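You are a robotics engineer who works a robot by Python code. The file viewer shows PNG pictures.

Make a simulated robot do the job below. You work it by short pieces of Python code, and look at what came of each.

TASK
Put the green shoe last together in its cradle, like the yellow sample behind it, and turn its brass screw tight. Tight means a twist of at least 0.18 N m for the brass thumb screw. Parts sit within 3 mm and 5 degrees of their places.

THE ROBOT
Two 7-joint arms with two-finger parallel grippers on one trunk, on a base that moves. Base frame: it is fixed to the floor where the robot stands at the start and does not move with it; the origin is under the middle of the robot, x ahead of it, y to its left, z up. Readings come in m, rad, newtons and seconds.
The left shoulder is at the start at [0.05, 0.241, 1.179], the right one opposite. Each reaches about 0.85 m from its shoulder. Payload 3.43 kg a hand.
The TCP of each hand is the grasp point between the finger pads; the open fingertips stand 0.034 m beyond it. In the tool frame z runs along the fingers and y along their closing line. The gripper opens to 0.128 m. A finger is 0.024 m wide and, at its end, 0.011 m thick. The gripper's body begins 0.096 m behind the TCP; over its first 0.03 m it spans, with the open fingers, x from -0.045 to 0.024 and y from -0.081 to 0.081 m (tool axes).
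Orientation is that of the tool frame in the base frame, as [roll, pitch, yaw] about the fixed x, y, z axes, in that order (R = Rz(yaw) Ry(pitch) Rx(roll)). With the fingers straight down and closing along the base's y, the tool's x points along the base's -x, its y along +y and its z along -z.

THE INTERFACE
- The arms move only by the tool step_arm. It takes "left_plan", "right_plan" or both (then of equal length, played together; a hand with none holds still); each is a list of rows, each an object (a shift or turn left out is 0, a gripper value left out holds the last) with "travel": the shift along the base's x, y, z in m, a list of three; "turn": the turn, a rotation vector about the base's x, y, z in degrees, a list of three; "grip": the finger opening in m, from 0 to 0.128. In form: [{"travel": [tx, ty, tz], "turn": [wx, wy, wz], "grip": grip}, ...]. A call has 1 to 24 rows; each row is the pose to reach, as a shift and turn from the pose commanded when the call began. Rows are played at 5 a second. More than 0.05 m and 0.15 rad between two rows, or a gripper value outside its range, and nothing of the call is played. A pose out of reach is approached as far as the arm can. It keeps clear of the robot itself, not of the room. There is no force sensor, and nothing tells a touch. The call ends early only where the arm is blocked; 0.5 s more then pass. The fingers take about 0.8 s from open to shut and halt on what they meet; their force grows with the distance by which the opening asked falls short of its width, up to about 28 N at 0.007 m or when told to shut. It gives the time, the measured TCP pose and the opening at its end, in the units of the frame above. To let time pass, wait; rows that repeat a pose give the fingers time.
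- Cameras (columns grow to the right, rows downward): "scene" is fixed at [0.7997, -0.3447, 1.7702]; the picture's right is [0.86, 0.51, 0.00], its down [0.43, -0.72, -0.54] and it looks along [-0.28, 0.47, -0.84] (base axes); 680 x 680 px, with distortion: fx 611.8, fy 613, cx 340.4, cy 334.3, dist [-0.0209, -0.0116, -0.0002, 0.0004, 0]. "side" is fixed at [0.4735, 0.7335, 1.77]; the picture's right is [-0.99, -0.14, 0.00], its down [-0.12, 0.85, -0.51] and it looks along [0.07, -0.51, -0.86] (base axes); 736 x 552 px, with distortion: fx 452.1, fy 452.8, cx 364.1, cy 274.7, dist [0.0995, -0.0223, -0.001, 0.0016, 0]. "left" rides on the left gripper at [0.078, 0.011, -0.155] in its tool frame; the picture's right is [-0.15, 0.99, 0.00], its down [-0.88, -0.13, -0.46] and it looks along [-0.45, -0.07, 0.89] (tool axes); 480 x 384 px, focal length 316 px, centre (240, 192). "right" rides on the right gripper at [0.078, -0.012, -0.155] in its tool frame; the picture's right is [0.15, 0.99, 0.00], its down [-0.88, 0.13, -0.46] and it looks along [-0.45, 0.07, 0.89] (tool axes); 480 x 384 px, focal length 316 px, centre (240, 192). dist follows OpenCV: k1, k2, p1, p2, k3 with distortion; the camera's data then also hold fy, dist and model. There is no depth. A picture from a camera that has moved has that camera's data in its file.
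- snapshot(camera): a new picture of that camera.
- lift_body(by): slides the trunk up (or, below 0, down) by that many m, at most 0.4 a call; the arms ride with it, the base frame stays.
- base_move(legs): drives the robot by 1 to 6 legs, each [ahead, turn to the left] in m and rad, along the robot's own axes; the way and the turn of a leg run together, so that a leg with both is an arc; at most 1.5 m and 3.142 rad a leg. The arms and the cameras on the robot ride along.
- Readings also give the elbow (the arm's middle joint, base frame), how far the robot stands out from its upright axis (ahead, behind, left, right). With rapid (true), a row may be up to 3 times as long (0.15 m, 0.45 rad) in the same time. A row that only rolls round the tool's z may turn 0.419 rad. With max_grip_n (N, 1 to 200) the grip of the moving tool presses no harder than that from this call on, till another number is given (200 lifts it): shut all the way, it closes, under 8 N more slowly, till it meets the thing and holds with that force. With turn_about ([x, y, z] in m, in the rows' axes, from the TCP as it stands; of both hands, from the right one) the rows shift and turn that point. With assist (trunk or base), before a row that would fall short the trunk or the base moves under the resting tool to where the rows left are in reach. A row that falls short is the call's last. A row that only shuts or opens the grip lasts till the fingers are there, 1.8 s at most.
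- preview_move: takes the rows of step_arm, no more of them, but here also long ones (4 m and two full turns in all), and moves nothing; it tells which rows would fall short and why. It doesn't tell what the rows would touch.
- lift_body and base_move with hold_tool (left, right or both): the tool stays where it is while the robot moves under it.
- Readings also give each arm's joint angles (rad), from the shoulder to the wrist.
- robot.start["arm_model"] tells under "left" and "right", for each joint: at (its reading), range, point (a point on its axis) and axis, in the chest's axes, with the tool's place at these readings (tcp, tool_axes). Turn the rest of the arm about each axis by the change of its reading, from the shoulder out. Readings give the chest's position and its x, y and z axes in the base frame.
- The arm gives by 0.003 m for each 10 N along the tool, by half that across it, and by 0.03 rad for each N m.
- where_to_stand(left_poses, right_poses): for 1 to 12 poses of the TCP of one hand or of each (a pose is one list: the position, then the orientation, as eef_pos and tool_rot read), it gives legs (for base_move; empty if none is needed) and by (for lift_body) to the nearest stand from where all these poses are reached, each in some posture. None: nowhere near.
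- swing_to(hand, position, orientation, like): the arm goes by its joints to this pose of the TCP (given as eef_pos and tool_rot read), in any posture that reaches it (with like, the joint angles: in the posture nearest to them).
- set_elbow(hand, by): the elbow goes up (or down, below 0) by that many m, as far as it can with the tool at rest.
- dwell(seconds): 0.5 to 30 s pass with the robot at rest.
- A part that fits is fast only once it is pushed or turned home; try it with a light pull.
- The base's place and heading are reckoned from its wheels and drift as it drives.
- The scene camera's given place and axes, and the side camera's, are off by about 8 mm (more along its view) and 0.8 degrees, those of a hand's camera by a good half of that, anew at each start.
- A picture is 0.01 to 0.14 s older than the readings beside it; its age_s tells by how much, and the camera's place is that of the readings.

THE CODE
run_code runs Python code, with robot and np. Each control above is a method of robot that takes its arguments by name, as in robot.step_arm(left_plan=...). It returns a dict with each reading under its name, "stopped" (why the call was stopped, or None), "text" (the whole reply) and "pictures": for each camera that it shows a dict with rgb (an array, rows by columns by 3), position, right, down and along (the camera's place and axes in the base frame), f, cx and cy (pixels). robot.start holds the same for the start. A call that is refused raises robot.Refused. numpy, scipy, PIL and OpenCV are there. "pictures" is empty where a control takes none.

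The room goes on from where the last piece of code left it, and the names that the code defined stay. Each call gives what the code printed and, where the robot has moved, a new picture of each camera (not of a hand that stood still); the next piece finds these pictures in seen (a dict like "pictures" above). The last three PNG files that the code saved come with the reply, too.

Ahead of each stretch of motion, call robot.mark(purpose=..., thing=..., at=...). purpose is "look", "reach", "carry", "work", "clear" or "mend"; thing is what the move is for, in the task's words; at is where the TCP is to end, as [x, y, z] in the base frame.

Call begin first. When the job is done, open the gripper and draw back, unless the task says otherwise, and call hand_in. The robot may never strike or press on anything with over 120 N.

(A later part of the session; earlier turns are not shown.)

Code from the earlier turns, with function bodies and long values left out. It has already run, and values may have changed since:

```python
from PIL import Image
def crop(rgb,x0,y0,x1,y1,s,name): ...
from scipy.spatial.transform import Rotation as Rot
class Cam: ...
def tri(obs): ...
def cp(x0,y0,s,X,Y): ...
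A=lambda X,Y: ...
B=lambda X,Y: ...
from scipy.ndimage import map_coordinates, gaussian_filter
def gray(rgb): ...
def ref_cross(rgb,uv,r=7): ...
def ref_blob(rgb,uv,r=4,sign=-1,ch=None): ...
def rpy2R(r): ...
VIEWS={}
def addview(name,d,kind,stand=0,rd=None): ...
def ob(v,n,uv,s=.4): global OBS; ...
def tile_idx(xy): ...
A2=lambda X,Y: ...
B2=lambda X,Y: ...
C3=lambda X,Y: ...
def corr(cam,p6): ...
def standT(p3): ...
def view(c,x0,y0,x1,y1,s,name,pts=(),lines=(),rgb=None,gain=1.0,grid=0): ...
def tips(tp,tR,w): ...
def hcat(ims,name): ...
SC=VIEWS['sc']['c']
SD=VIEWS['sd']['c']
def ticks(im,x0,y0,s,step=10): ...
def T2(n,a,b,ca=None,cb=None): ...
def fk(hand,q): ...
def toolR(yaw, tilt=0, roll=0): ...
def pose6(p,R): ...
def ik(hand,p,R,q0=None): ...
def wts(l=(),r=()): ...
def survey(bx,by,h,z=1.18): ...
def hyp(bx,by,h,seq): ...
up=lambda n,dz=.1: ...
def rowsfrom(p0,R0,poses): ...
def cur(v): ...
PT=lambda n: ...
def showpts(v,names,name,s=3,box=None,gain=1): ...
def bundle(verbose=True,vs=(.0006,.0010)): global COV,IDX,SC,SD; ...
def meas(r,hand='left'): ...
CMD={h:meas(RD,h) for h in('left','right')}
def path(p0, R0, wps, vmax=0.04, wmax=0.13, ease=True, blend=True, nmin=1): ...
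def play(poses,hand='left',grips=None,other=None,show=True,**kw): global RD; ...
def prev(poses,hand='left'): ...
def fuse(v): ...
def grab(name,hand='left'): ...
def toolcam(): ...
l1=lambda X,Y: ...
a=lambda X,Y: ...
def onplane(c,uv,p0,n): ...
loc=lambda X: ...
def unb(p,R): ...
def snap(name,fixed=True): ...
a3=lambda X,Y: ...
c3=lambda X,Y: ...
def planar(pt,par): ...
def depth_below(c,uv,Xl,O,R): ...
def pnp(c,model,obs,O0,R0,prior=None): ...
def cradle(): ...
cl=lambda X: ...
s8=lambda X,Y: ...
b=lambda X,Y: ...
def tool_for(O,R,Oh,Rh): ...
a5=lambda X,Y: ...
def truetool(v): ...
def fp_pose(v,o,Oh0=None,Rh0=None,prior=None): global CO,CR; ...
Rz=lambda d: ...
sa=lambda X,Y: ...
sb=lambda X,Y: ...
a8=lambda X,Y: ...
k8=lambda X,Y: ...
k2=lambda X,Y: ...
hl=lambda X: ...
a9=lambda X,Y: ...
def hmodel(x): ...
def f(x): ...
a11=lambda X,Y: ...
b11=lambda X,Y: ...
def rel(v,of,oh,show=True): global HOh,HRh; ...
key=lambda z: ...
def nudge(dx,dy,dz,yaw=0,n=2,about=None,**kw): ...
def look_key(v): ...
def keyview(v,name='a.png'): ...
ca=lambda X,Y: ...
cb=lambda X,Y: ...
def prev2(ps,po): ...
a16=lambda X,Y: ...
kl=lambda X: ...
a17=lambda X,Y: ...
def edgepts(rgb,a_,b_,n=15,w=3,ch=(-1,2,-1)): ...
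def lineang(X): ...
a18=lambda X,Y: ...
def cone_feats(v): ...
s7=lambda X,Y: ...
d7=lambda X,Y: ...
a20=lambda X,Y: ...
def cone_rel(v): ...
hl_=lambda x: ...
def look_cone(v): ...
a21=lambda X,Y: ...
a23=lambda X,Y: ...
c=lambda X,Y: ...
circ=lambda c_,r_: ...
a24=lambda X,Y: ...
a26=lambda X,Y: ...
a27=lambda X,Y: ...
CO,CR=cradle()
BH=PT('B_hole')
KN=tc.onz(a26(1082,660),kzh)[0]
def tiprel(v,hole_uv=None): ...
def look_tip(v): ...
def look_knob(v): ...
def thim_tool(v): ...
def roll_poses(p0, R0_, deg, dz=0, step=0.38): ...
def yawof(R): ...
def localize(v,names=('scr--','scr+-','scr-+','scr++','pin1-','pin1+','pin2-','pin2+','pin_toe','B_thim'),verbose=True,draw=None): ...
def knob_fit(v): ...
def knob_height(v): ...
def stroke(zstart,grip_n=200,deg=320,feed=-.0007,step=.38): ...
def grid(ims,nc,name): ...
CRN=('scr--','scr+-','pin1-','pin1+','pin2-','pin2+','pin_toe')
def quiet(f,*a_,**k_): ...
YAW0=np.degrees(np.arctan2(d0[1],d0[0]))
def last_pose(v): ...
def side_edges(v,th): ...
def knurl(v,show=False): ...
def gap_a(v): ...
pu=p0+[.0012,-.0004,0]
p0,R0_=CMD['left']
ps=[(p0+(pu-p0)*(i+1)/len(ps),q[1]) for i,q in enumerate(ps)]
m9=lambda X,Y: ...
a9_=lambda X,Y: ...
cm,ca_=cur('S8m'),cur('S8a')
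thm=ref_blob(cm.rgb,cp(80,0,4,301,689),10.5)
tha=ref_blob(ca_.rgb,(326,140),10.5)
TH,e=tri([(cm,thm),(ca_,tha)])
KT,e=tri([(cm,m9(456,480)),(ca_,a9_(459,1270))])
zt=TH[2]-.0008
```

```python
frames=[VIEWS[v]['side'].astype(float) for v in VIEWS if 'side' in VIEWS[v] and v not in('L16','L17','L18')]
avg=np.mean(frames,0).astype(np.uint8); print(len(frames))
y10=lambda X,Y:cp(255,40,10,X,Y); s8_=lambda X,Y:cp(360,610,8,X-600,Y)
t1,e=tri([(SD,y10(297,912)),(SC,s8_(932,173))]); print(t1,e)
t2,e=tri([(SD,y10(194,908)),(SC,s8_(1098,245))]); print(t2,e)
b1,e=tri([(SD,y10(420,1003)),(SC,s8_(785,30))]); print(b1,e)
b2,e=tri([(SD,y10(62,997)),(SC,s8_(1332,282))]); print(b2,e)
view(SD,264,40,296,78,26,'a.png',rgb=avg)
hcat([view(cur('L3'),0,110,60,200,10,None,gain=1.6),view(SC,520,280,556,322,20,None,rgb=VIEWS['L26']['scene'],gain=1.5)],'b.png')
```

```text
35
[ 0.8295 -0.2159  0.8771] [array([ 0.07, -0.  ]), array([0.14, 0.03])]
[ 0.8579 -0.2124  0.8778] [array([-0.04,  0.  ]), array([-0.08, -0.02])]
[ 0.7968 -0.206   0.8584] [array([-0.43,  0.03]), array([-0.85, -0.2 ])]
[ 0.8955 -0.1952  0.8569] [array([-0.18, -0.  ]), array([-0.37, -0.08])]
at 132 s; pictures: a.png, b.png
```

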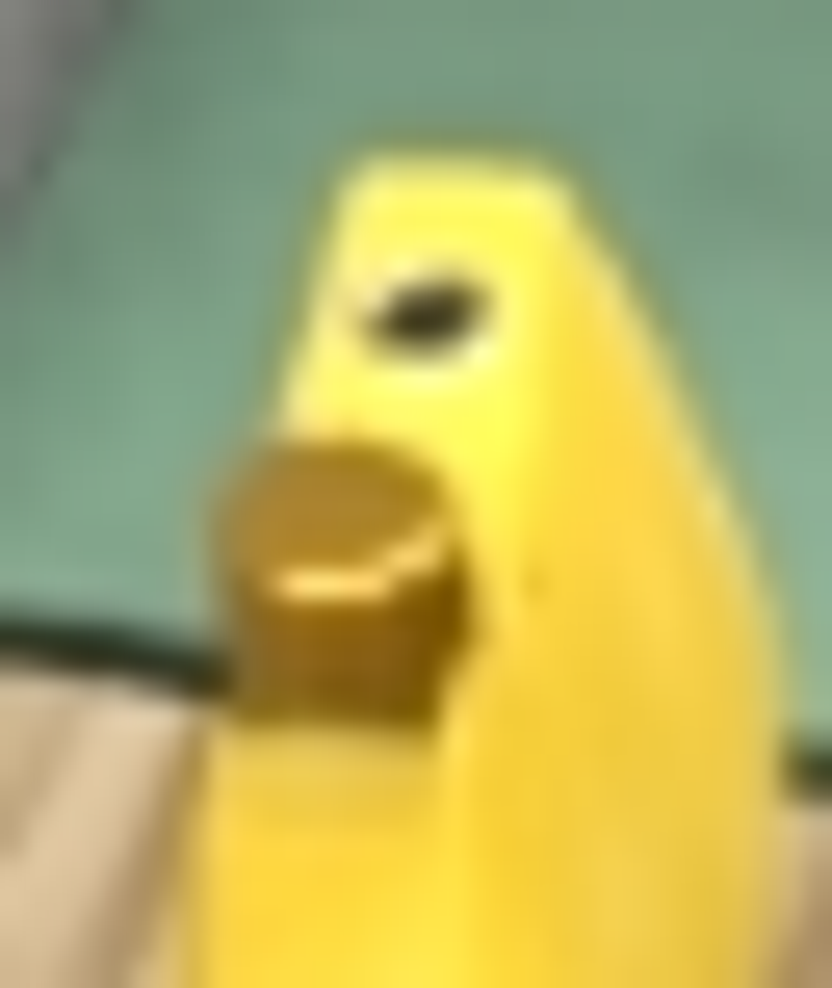

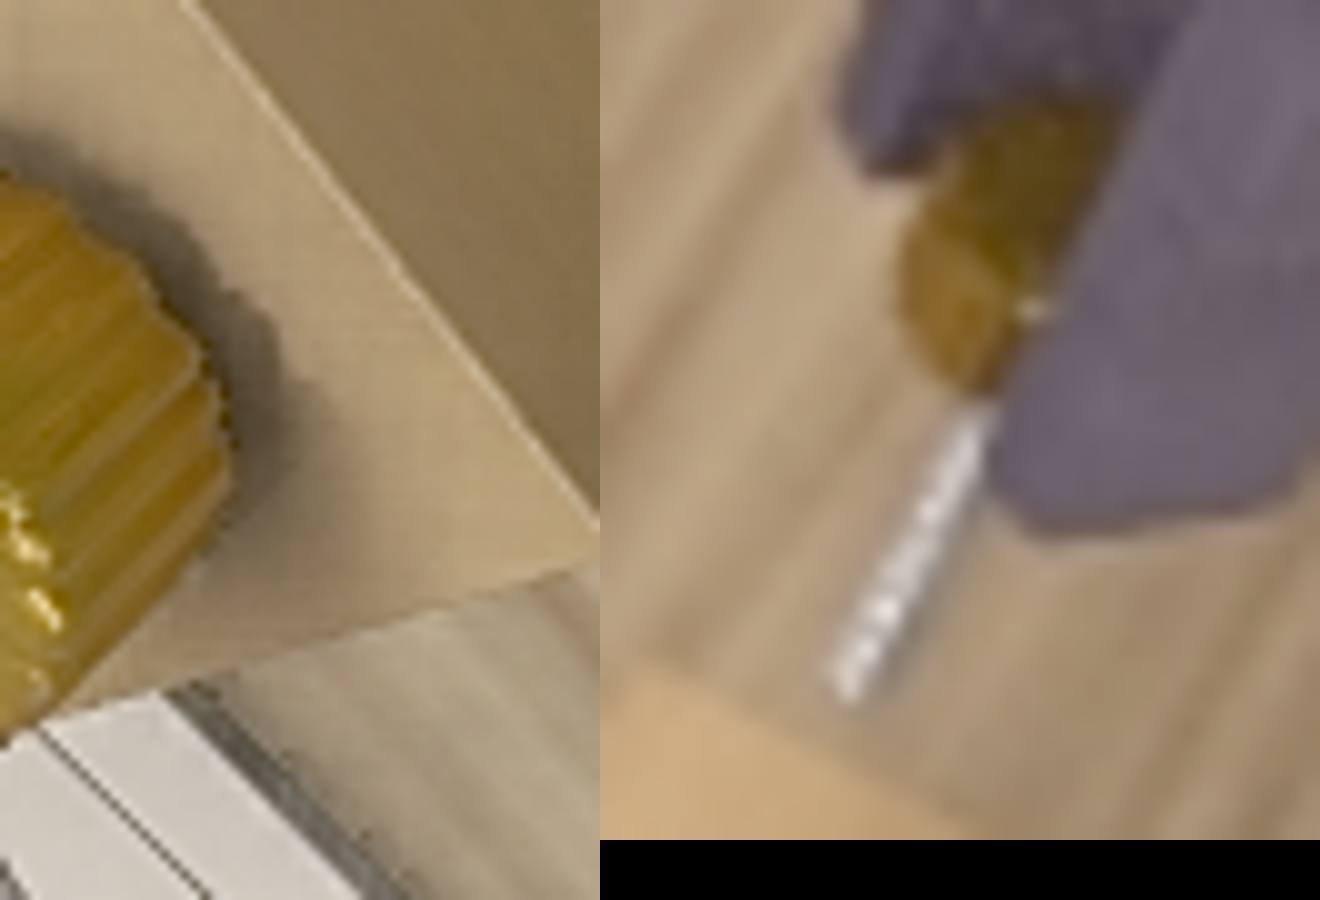

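```python
z26=lambda X,Y:cp(264,40,26,X,Y)
e_=(b2-b1); ex_=np.array([-e_[1],e_[0],0]); ex_/=np.linalg.norm(ex_); YR=np.c_[ex_,np.cross([0,0,1],ex_),[0,0,1]]; print('yaw',yawof(YR))
toe=(t1+t2)/2; YO=toe-YR@[.1593,.004,-.0514]
thy=YO+YR@[-.0355,0,.0463]; print('thimble predicted',SD.proj(thy),'seen',z26(425,315))
# anchor on the seen thimble, keeping its height
thy=SD.onz(z26(425,315),thy[2])[0]; print(thy-(YO+YR@[-.0355,0,.0463]))
hy=thy+YR@[.0578,0,-.0008]
for h in(.013,.0155,.018): print(h,SD.proj(hy+[0,0,h]),'seen',z26(332,520))
front=np.array([hy+YR@[.0101,.0089,0],hy+YR@[.0099,-.0134,0]])
view(SD,264,40,296,78,26,'a.png',rgb=avg,lines=[(circ(hy+[0,0,.013],.013),'blue'),(circ(hy+[0,0,.018],.013),'red'),(front,'black'),(circ(thy,.007),'black')])
```

```text
yaw 96.23382719479456
thimble predicted [[279.9578  51.8373]] seen (279.86538461538464, 51.63461538461539)
[ 0.0004 -0.0008  0.    ]
0.013 [[276.5486  60.9354]] seen (276.28846153846155, 59.519230769230774)
0.0155 [[276.3811  60.0503]] seen (276.28846153846155, 59.519230769230774)
0.018 [[276.2128  59.1619]] seen (276.28846153846155, 59.519230769230774)
at 132 s; pictures: a.png
```

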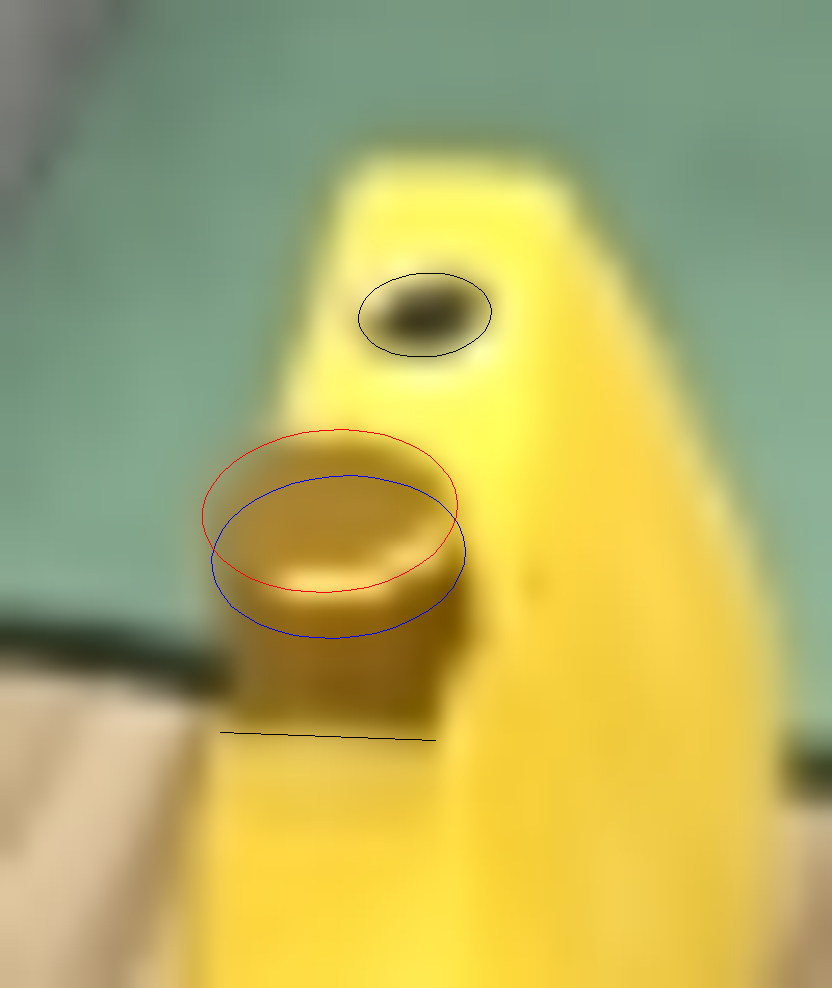

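```python
p0,R0_=CMD['left']
robot.mark(purpose='work',thing='brass thumb screw',at=list(map(float,p0)))
play([(p0,R0_)],grips=[0.0],max_grip_n=200); snap('T0')
pv=p0+CR@[0,-.0016,-.0006]
ps=roll_poses(p0,R0_,37.5,step=.09); ps=[(p0+(pv-p0)*min(1,(i+1)/3),q[1]) for i,q in enumerate(ps)]
play(ps); snap('T1')
def report(v):
    tp,tR=quiet(localize,v,CRN,False); th,_=last_pose(v); V=VIEWS[v]
    e=Rot.from_matrix(tR@V['cmd'][1].T).as_rotvec(); uv,xy=knob_fit(v); kt=cur(v).onz(uv,.9714)[0]
    print(v,'hand yaw',round(yawof(tR),2),'lag mrad',np.round(e*1e3,1),'lag mm',np.round((tp-V['cmd'][0])*1e3,2),'thimble',np.round(cl(th)[0]*1e3,1),'knob',np.round(cl(kt)[0]*1e3,1),'phase',round(np.degrees(np.angle(knurl(v)[24]))/24,1),'w',V['w'])
for v in('S8a','T0','T1'): report(v)
grid([view(cur(v),200,130,280,205,9,None,gain=1.3) for v in('T0','T1')],2,'a.png')
```

```text
t 132.1 pos [0.5525 0.5235 0.9935] err mm [ 0.4 -0.2  0.4] mrad [ 0.1 -2.3  4.2] grip 0.0246 stopped None q [1.19, 2.187, -1.272, 1.857, -1.375, 1.499, 2.831] chest [0.2253, -0.0268, 1.1813]
T0 fused-cmd [ 0.1 -0.5  0.4] [ 0.  -2.7  3.6]
t 134.3 pos [0.5504 0.5256 0.992 ] err mm [-0.1  1.8 -0.5] mrad [ 7.2 -2.2  7.7] grip 0.0246 stopped None q [1.201, 2.19, -1.264, 1.857, -1.381, 1.518, 2.18] chest [0.2258, -0.0269, 1.1766]
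T1 fused-cmd [ 0.9  1.4 -0.6] [ 6.3 -3.1  7.9]
S8a hand yaw 165.23 lag mrad [-0.5 -2.5  4. ] lag mm [-0.08 -0.58 -0.64] thimble [-80.4   3.  954.7] knob [-22.5   1.6 971.4] phase 0.5 w 0.038
T0 hand yaw 165.21 lag mrad [ 0.2 -2.6  3.7] lag mm [-0.12 -0.3   0.03] thimble [-80.6   3.  954.7] knob [-22.7   1.6 971.4] phase 1.4 w 0.0246
T1 hand yaw 127.96 lag mrad [ 6.2 -3.   8. ] lag mm [ 0.71  0.91 -0.5 ] thimble [-80.5   3.8 954.7] knob [-22.4   0.7 971.4] phase -1.3 w 0.0246
at 134 s; pictures: scene, left, side, a.png
```

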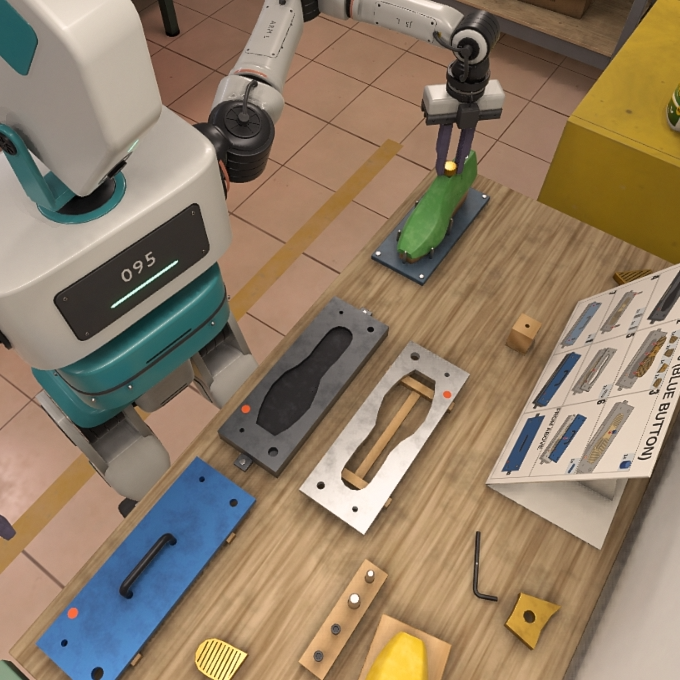

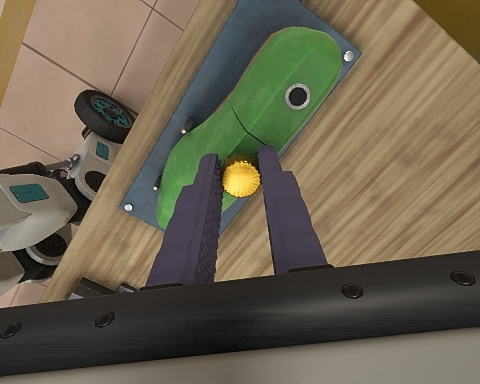

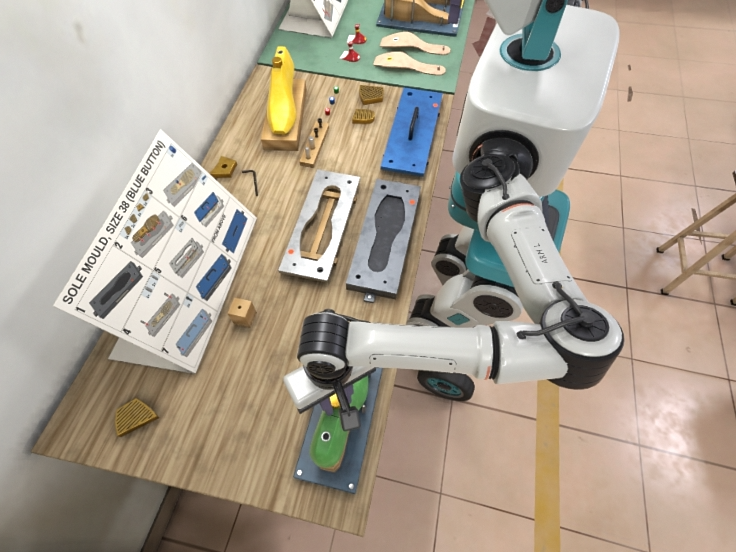

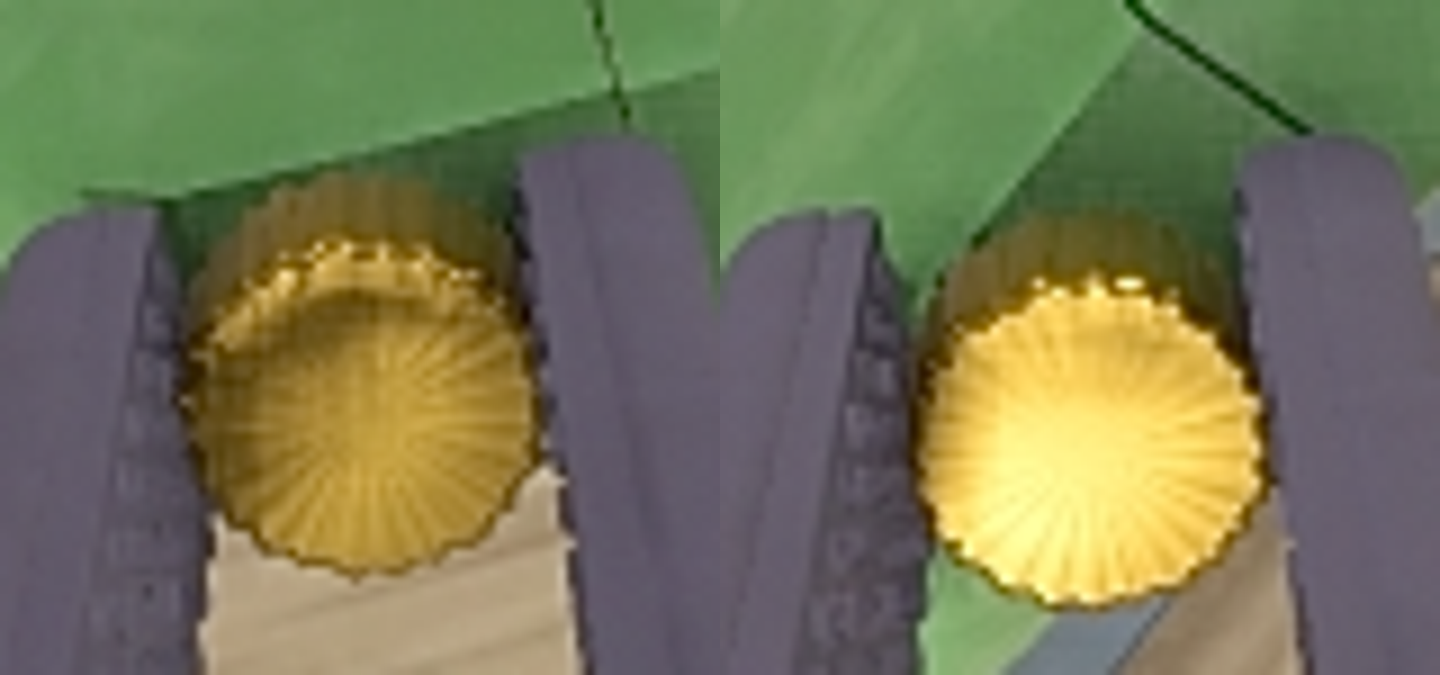

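```python
import inspect
print(CMD['left'][0], yawof(CMD['left'][1]))
print(CO, CR)
```

```text
[0.5505 0.5238 0.9925] 127.49815610621933
[0.5488 0.5009 0.    ] [[-0.0901  0.9959  0.    ]
 [-0.9959 -0.0901  0.    ]
 [ 0.      0.      1.    ]]
at 134 s; pictures: none, as the robot has not moved
```

```python
snap('U0'); report('U0')
V=VIEWS['U0']
Image.fromarray(cur('U0').rgb).resize((960,768),Image.BICUBIC).save('h.png')
p=SD.proj(np.array([[0.55,0.52,0.92]]))[0]; print(p)
view(SD,int(p[0])-70,int(p[1])-70,int(p[0])+70,int(p[1])+70,6,'sd.png',rgb=V['side'])
p=SC.proj(np.array([[0.55,0.52,0.92]]))[0]; print(p)
view(SC,int(p[0])-80,max(0,int(p[1])-80),int(p[0])+80,int(p[1])+60,6,'sc.png',rgb=V['scene'])
print(np.round(cl(SD.onz(ref_blob(V['side'],(327,436.7),3.2),0.9547))*1e3,1))
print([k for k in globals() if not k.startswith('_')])
print(list(VIEWS))
```

```text
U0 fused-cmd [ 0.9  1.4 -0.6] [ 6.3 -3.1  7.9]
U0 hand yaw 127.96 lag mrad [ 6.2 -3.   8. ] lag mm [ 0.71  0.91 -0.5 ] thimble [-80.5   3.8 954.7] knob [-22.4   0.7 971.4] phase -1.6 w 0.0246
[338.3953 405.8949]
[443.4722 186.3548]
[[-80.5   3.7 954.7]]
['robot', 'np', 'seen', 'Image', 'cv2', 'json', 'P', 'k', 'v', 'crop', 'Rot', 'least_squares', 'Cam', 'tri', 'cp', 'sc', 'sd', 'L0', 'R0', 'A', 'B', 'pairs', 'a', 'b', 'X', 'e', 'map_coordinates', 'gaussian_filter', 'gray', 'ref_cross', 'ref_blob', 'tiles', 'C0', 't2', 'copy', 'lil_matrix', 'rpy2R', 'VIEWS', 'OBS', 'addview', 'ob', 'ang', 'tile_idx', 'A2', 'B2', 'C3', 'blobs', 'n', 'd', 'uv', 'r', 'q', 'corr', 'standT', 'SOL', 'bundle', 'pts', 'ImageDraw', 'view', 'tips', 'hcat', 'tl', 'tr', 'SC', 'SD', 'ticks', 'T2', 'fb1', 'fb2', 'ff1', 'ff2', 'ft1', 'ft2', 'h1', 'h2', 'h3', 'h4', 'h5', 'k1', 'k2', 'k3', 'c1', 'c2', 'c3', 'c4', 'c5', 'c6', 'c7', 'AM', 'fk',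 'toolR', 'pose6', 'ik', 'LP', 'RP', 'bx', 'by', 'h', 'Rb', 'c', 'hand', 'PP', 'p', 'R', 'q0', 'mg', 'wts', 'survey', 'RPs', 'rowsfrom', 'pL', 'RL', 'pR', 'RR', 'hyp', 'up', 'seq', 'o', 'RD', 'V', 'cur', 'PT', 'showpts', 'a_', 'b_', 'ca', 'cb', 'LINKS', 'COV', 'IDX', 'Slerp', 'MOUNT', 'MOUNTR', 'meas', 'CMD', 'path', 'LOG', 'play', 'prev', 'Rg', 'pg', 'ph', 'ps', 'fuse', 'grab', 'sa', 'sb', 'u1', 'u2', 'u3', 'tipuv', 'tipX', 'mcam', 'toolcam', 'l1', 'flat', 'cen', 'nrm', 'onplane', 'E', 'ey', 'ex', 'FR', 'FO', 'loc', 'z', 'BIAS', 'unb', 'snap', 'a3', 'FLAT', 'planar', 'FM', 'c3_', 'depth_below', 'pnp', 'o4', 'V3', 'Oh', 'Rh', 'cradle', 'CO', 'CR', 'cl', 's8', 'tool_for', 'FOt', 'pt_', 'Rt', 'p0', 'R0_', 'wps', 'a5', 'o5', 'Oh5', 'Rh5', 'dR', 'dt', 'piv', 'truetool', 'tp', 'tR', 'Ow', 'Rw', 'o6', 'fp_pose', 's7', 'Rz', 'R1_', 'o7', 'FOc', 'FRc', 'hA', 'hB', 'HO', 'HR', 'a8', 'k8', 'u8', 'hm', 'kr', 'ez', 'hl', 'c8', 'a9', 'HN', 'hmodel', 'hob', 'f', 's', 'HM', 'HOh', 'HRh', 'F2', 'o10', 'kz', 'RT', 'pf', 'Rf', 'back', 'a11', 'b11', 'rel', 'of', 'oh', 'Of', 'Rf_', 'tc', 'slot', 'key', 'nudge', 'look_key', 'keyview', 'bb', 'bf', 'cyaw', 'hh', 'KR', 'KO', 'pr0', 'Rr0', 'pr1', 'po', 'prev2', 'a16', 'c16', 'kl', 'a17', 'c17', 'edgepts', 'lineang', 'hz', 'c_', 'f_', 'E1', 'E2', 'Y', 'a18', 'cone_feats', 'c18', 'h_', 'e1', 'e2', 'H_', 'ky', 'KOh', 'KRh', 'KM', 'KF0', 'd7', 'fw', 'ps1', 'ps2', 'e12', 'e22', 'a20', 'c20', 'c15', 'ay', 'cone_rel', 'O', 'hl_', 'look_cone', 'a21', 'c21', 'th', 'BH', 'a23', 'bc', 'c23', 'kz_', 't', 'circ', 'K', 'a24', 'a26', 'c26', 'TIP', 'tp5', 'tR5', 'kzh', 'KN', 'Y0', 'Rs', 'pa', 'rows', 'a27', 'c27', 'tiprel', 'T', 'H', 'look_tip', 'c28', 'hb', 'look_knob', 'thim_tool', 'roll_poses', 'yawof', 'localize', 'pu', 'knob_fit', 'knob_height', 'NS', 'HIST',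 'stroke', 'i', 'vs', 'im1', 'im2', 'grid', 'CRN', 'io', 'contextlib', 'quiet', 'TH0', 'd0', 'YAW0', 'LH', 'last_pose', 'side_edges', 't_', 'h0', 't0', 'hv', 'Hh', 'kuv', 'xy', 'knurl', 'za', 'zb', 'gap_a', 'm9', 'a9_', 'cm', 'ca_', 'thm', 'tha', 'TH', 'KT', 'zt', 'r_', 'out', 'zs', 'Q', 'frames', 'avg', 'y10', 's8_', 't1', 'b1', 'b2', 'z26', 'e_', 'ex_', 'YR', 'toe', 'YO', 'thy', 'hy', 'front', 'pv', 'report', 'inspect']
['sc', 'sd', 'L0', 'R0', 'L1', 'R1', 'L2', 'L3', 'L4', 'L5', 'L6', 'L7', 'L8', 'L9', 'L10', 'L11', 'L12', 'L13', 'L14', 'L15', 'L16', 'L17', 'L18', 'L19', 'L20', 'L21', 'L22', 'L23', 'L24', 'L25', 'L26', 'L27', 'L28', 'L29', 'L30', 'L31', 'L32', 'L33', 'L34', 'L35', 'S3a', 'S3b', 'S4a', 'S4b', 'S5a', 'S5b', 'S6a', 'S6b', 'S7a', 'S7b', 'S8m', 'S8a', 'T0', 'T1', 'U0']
at 134 s; pictures: h.png, sd.png, sc.png
```

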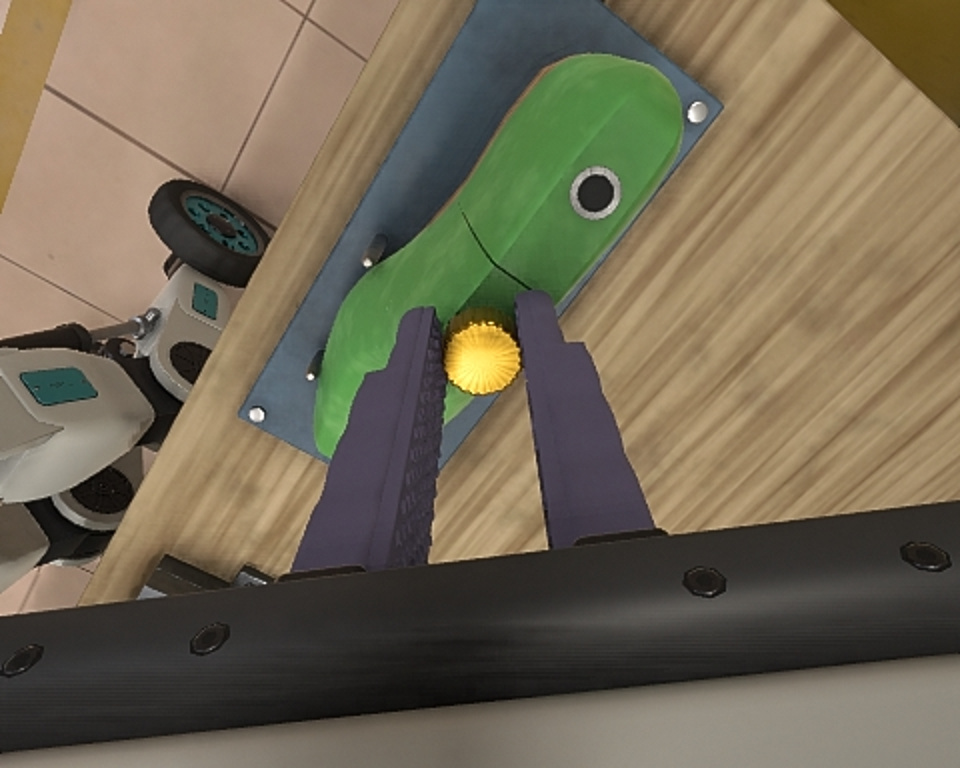

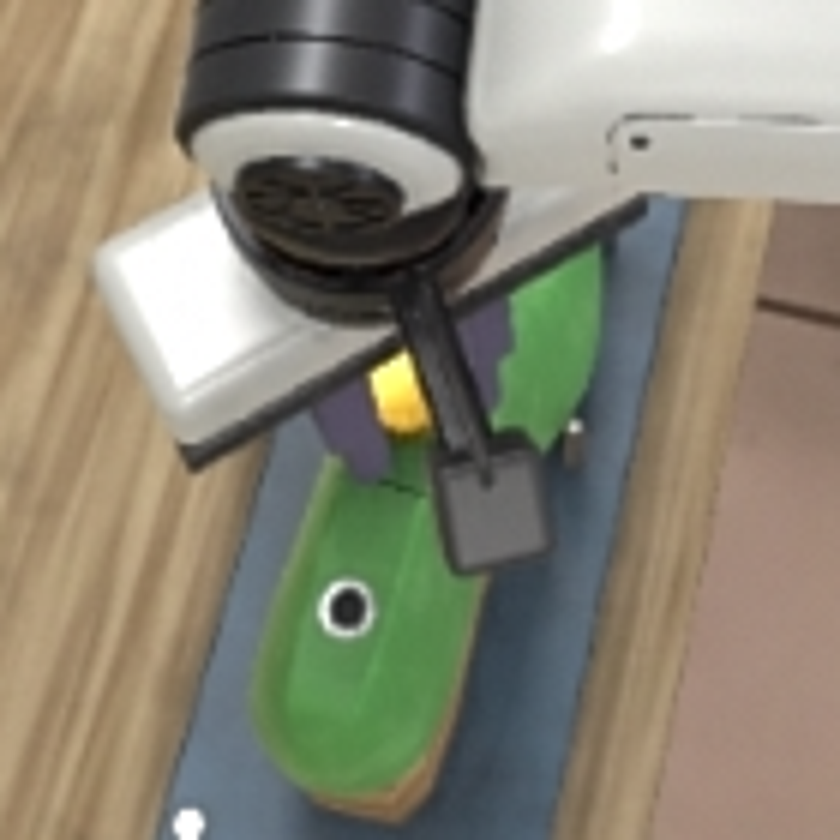

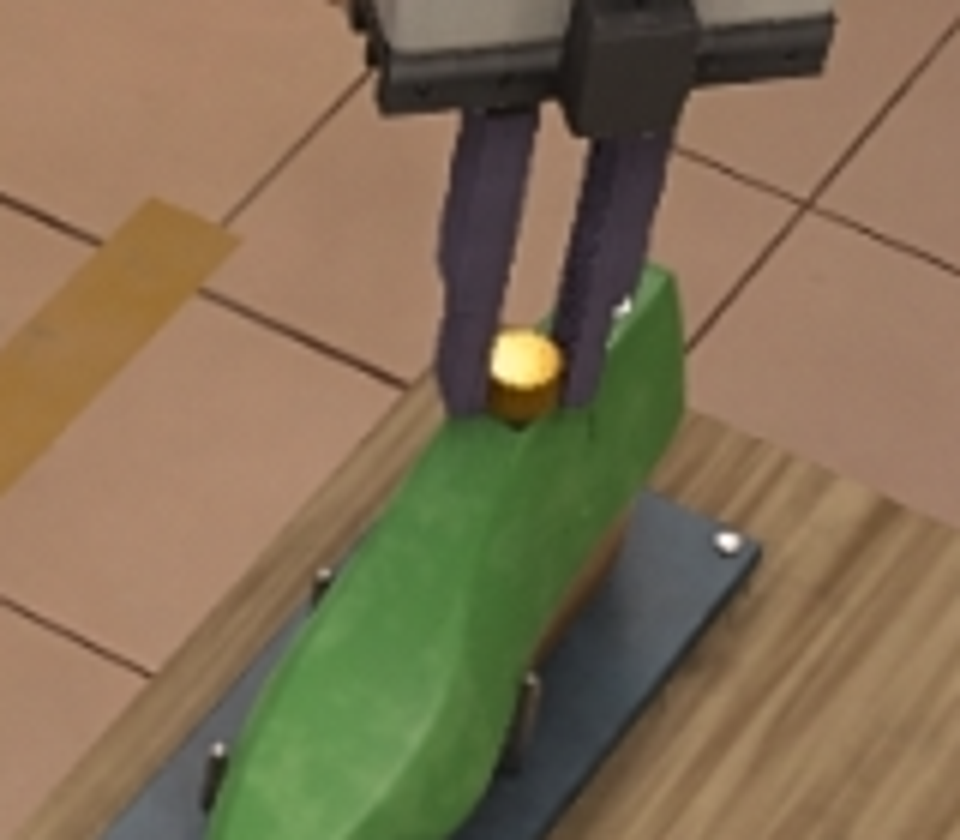

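```python
for v in ['L33','L34','L35','S3a','S3b','S4a','S4b','S5a','S5b','S6a','S6b','S7a','S7b','S8m','S8a','T0','T1','U0']:
    try: report(v)
    except Exception as e: print(v,'fail',e)
ims=[Image.fromarray(cur(v).rgb[20:260,120:400]).resize((560,480),Image.BICUBIC) for v in ['L33','S3b','S7b','S8m','T0','U0']]
W=Image.new('RGB',(1680,960))
for i,im in enumerate(ims): W.paste(im,((i%3)*560,(i//3)*480))
W.save('cmp.png')
```

```text
L33 hand yaw 165.14 lag mrad [-0.4 -1.   2.4] lag mm [-0.24 -0.5  -0.04] thimble [-80.7  -1.3 954.7] knob [-22.5   0.9 971.4] phase -0.0 w 0.0353
L34 hand yaw 165.14 lag mrad [ 0.7 -1.4  2.5] lag mm [-0.23 -0.5   0.22] thimble [-80.8  -0.9 954.7] knob [-22.5   1.1 971.4] phase -1.5 w 0.0248
L35 hand yaw -155.09 lag mrad [-3.7 -3.3 -1.5] lag mm [ 0.39 -0.81  0.91] thimble [-80.4  -0.3 954.7] knob [-22.8   1.2 971.4] phase 0.0 w 0.0245
S3a hand yaw 165.01 lag mrad [ 0.6 -1.4  0.2] lag mm [ 0.05 -0.31 -0.51] thimble [-80.7  -0.9 954.7] knob [-22.7   0.8 971.4] phase 7.5 w 0.0357
S3b hand yaw -154.91 lag mrad [-1.8 -5.7  1.6] lag mm [ 0.5  -0.94 -0.7 ] thimble [-80.5  -0.1 954.7] knob [-22.8   1.1 971.4] phase -7.3 w 0.0247
S4a hand yaw 165.14 lag mrad [-1.9  1.1  2.4] lag mm [-0.2  -0.57 -0.34] thimble [-80.9  -0.2 954.7] knob [-22.6   0.6 971.4] phase 4.2 w 0.0356
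S4b hand yaw -155.27 lag mrad [-1.4 -7.5 -4.7] lag mm [-0.27 -0.75 -0.43] thimble [-80.7  -0.3 954.7] knob [-22.8   0.6 971.4] phase 4.0 w 0.0247
S5a hand yaw 165.31 lag mrad [2.6 2.2 5.4] lag mm [-0.14 -0.52  0.08] thimble [-80.6  -0.6 954.7] knob [-22.4  -0.3 971.4] phase -1.8 w 0.0356
S5b hand yaw -154.8 lag mrad [ 0.8 -6.4  3.5] lag mm [ 0.54 -1.03  0.1 ] thimble [-80.4   1.4 954.7] knob [-22.1   0.4 971.4] phase -3.8 w 0.0248
S6a hand yaw 165.11 lag mrad [-0.8 -3.1  1.8] lag mm [-0.24 -0.58 -0.3 ] thimble [-80.7   1.1 954.7] knob [-22.9   0.8 971.4] phase 5.5 w 0.0358
S6b hand yaw -154.98 lag mrad [-5.  -6.1  0.3] lag mm [ 0.6  -0.65  0.2 ] thimble [-80.6   3.1 954.7] knob [-22.3   0.5 971.4] phase -5.9 w 0.0249
S7a hand yaw 165.23 lag mrad [1.5 0.4 4. ] lag mm [ 0.68 -0.01  0.06] thimble [-80.8   3.2 954.7] knob [-22.9   1.7 971.4] phase 2.8 w 0.0359
S7b hand yaw -154.87 lag mrad [-3.7 -5.3  2.3] lag mm [ 0.11 -1.51 -0.13] thimble [-80.4   3.3 954.7] knob [-22.2   1.2 971.4] phase 6.4 w 0.0251
S8m hand yaw -4.81 lag mrad [-3.4  1.1  3.3] lag mm [ 0.3  -0.68 -0.28] thimble [-80.2   3.2 954.7] knob [-22.8   1.7 971.4] phase 7.5 w 0.038
S8a hand yaw 165.23 lag mrad [-0.5 -2.5  4. ] lag mm [-0.08 -0.58 -0.64] thimble [-80.4   3.  954.7] knob [-22.5   1.6 971.4] phase 0.5 w 0.038
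T0 hand yaw 165.21 lag mrad [ 0.2 -2.6  3.7] lag mm [-0.12 -0.3   0.03] thimble [-80.6   3.  954.7] knob [-22.7   1.6 971.4] phase 1.4 w 0.0246
T1 hand yaw 127.96 lag mrad [ 6.2 -3.   8. ] lag mm [ 0.71  0.91 -0.5 ] thimble [-80.5   3.8 954.7] knob [-22.4   0.7 971.4] phase -1.3 w 0.0246
U0 hand yaw 127.96 lag mrad [ 6.2 -3.   8. ] lag mm [ 0.71  0.91 -0.5 ] thimble [-80.5   3.8 954.7] knob [-22.4   0.7 971.4] phase -1.6 w 0.0246
at 134 s; pictures: cmp.png
```

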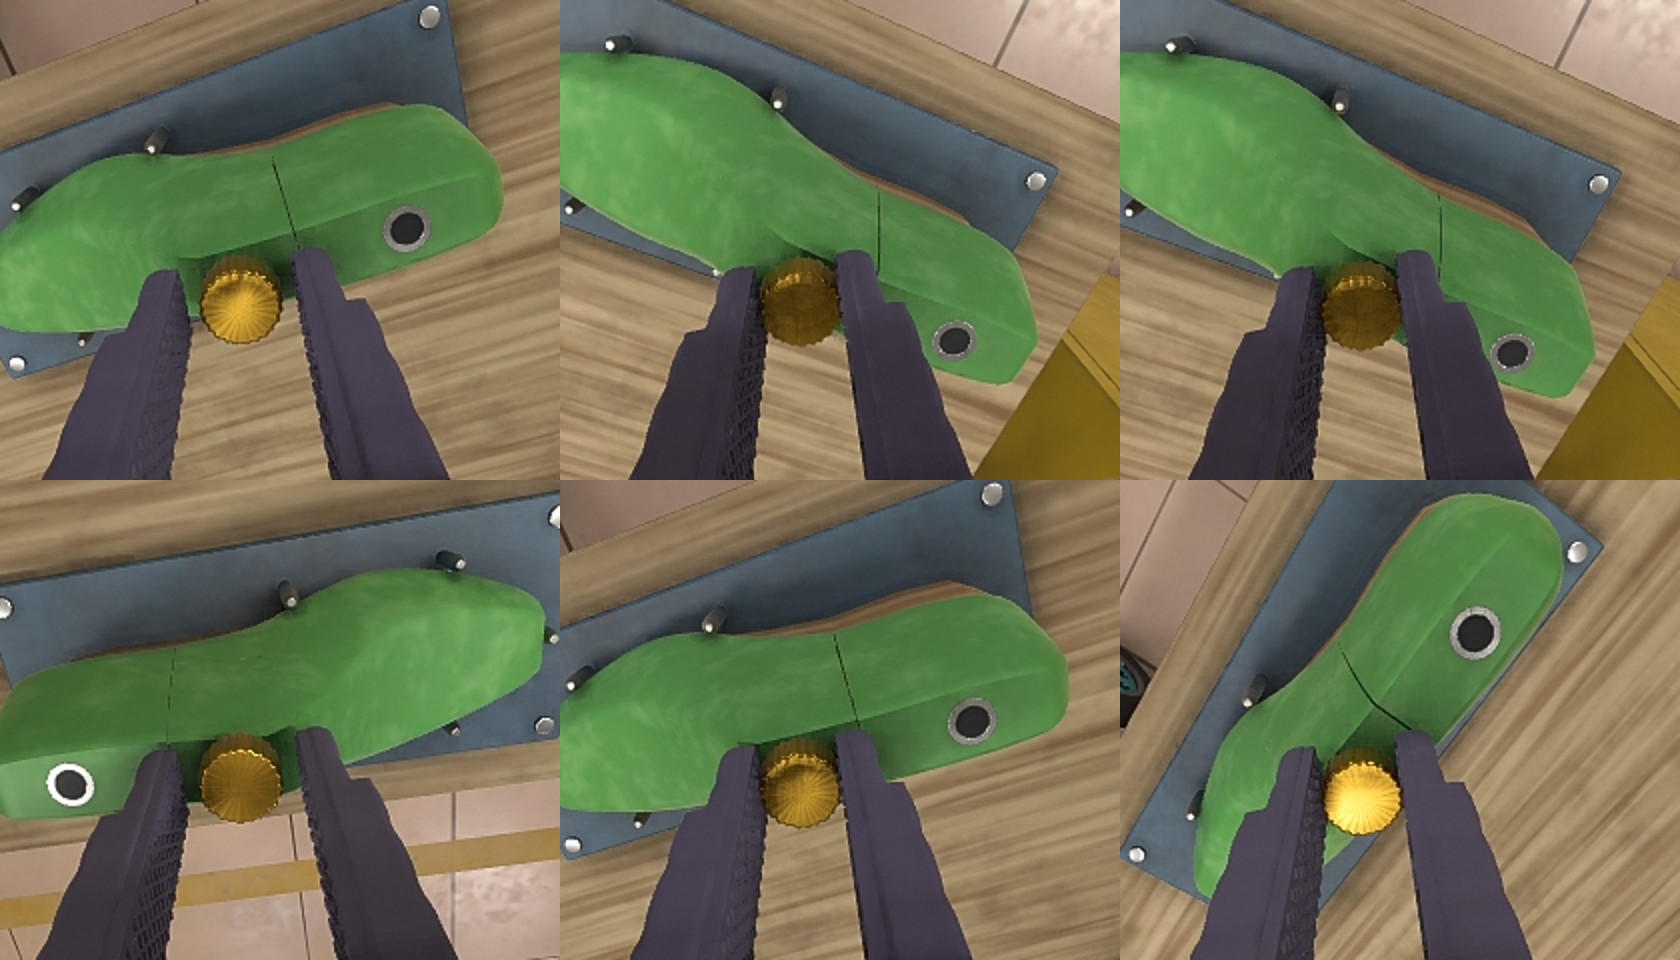

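```python
p0,R0_=CMD['left']
robot.mark(purpose='work',thing='brass thumb screw',at=list(map(float,p0)))
ps=roll_poses(p0,R0_,37.5,dz=0,step=.1)
r=play(ps,grips=[0.0]*len(ps),max_grip_n=200)
snap('U1'); report('U1')
print(knob_fit('T0')[1],knob_fit('U0')[1],knob_fit('U1')[1])
V=VIEWS['U1']
Image.fromarray(cur('U1').rgb).resize((960,768),Image.BICUBIC).save('h.png')
print(np.round(cl(SD.onz(ref_blob(V['side'],(327,436.7),3.2),0.9547))*1e3,1))
```

```text
t 136.1 pos [0.5505 0.5246 0.9929] err mm [-0.   0.8  0.4] mrad [ 2.9 -7.2 11.2] grip 0.0246 stopped None q [1.274, 2.176, -1.302, 1.859, -1.412, 1.546, 1.538] chest [0.2264, -0.0279, 1.1804]
U1 fused-cmd [ 0.7 -0.1  0.1] [ 2.3 -5.9 11.8]
U1 hand yaw 90.69 lag mrad [ 2.2 -6.2 12.1] lag mm [ 1.69 -0.29  0.2 ] thimble [-80.6   4.  954.7] knob [-21.3   1.3 971.4] phase 1.0 w 0.0246
[-0.0013 -0.0001] [-0.003 -0.001] [-0.0026 -0.0003]
[[-80.7   3.9 954.7]]
at 136 s; pictures: scene, left, side, h.png
```

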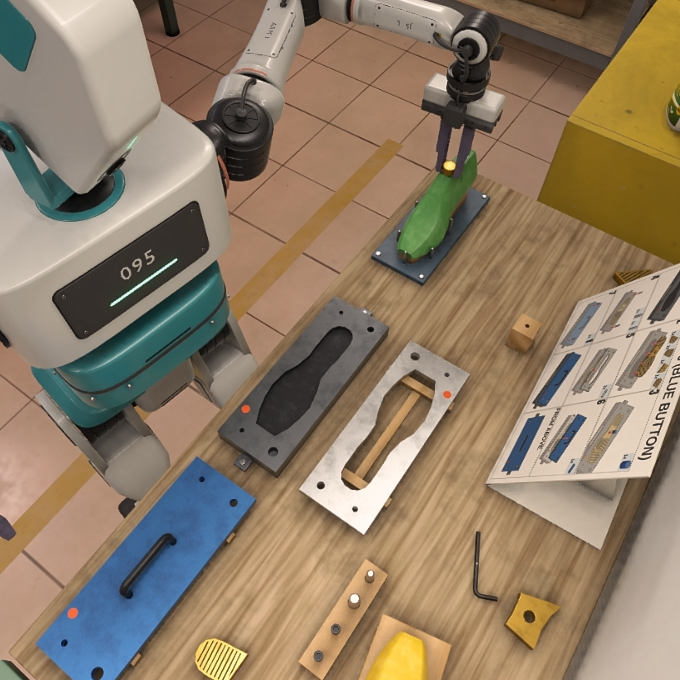

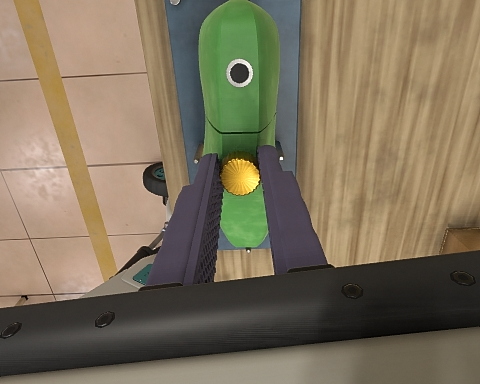

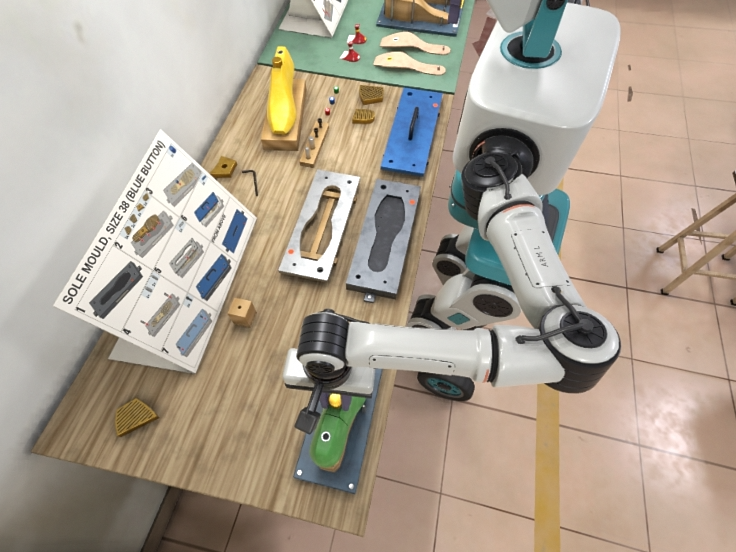

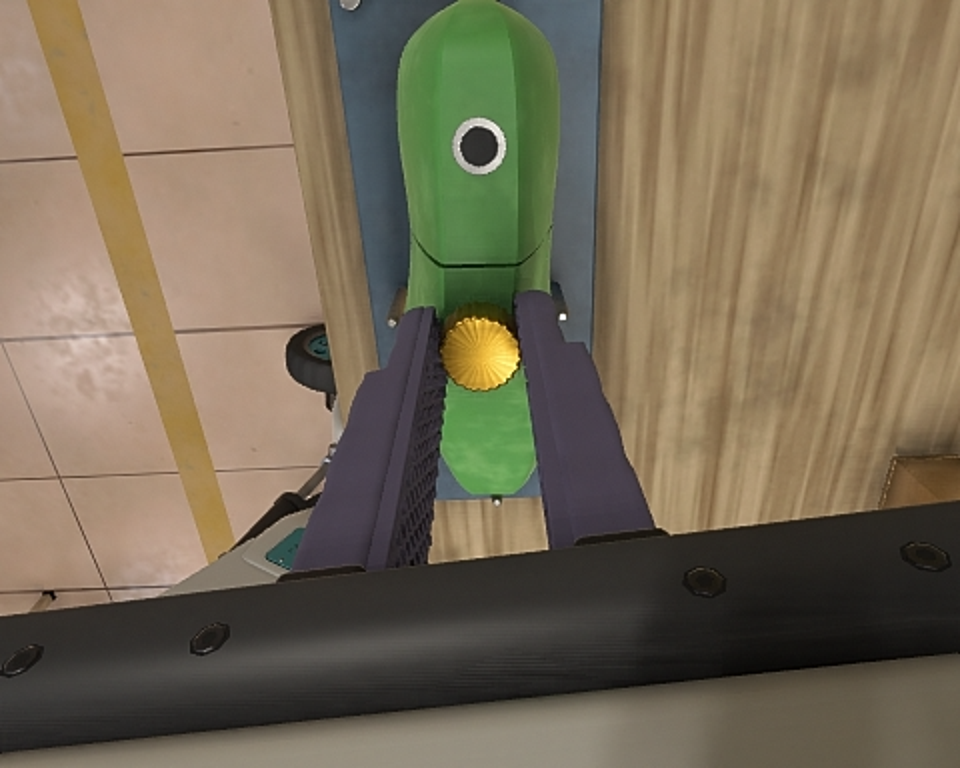

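```python
p0,R0_=CMD['left']
robot.mark(purpose='clear',thing='brass thumb screw',at=list(map(float,p0)))
r=play([(p0,R0_)],grips=[0.05])
snap('U2'); report('U2')
V=VIEWS['U2']
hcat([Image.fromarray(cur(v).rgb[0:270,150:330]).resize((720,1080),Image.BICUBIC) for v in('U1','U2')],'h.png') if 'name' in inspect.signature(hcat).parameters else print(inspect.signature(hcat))
print(np.round(cl(SD.onz(ref_blob(V['side'],(327,436.7),3.2),0.9547))*1e3,1))
```

```text
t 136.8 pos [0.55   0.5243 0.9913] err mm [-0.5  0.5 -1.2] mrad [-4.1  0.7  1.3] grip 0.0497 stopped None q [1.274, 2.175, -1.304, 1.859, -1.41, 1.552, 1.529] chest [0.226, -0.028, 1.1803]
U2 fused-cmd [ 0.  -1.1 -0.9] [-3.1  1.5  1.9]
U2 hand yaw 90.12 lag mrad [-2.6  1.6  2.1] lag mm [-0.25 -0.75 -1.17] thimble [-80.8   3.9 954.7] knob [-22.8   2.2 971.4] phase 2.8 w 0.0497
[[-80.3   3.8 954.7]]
at 137 s; pictures: scene, left, side, h.png
```

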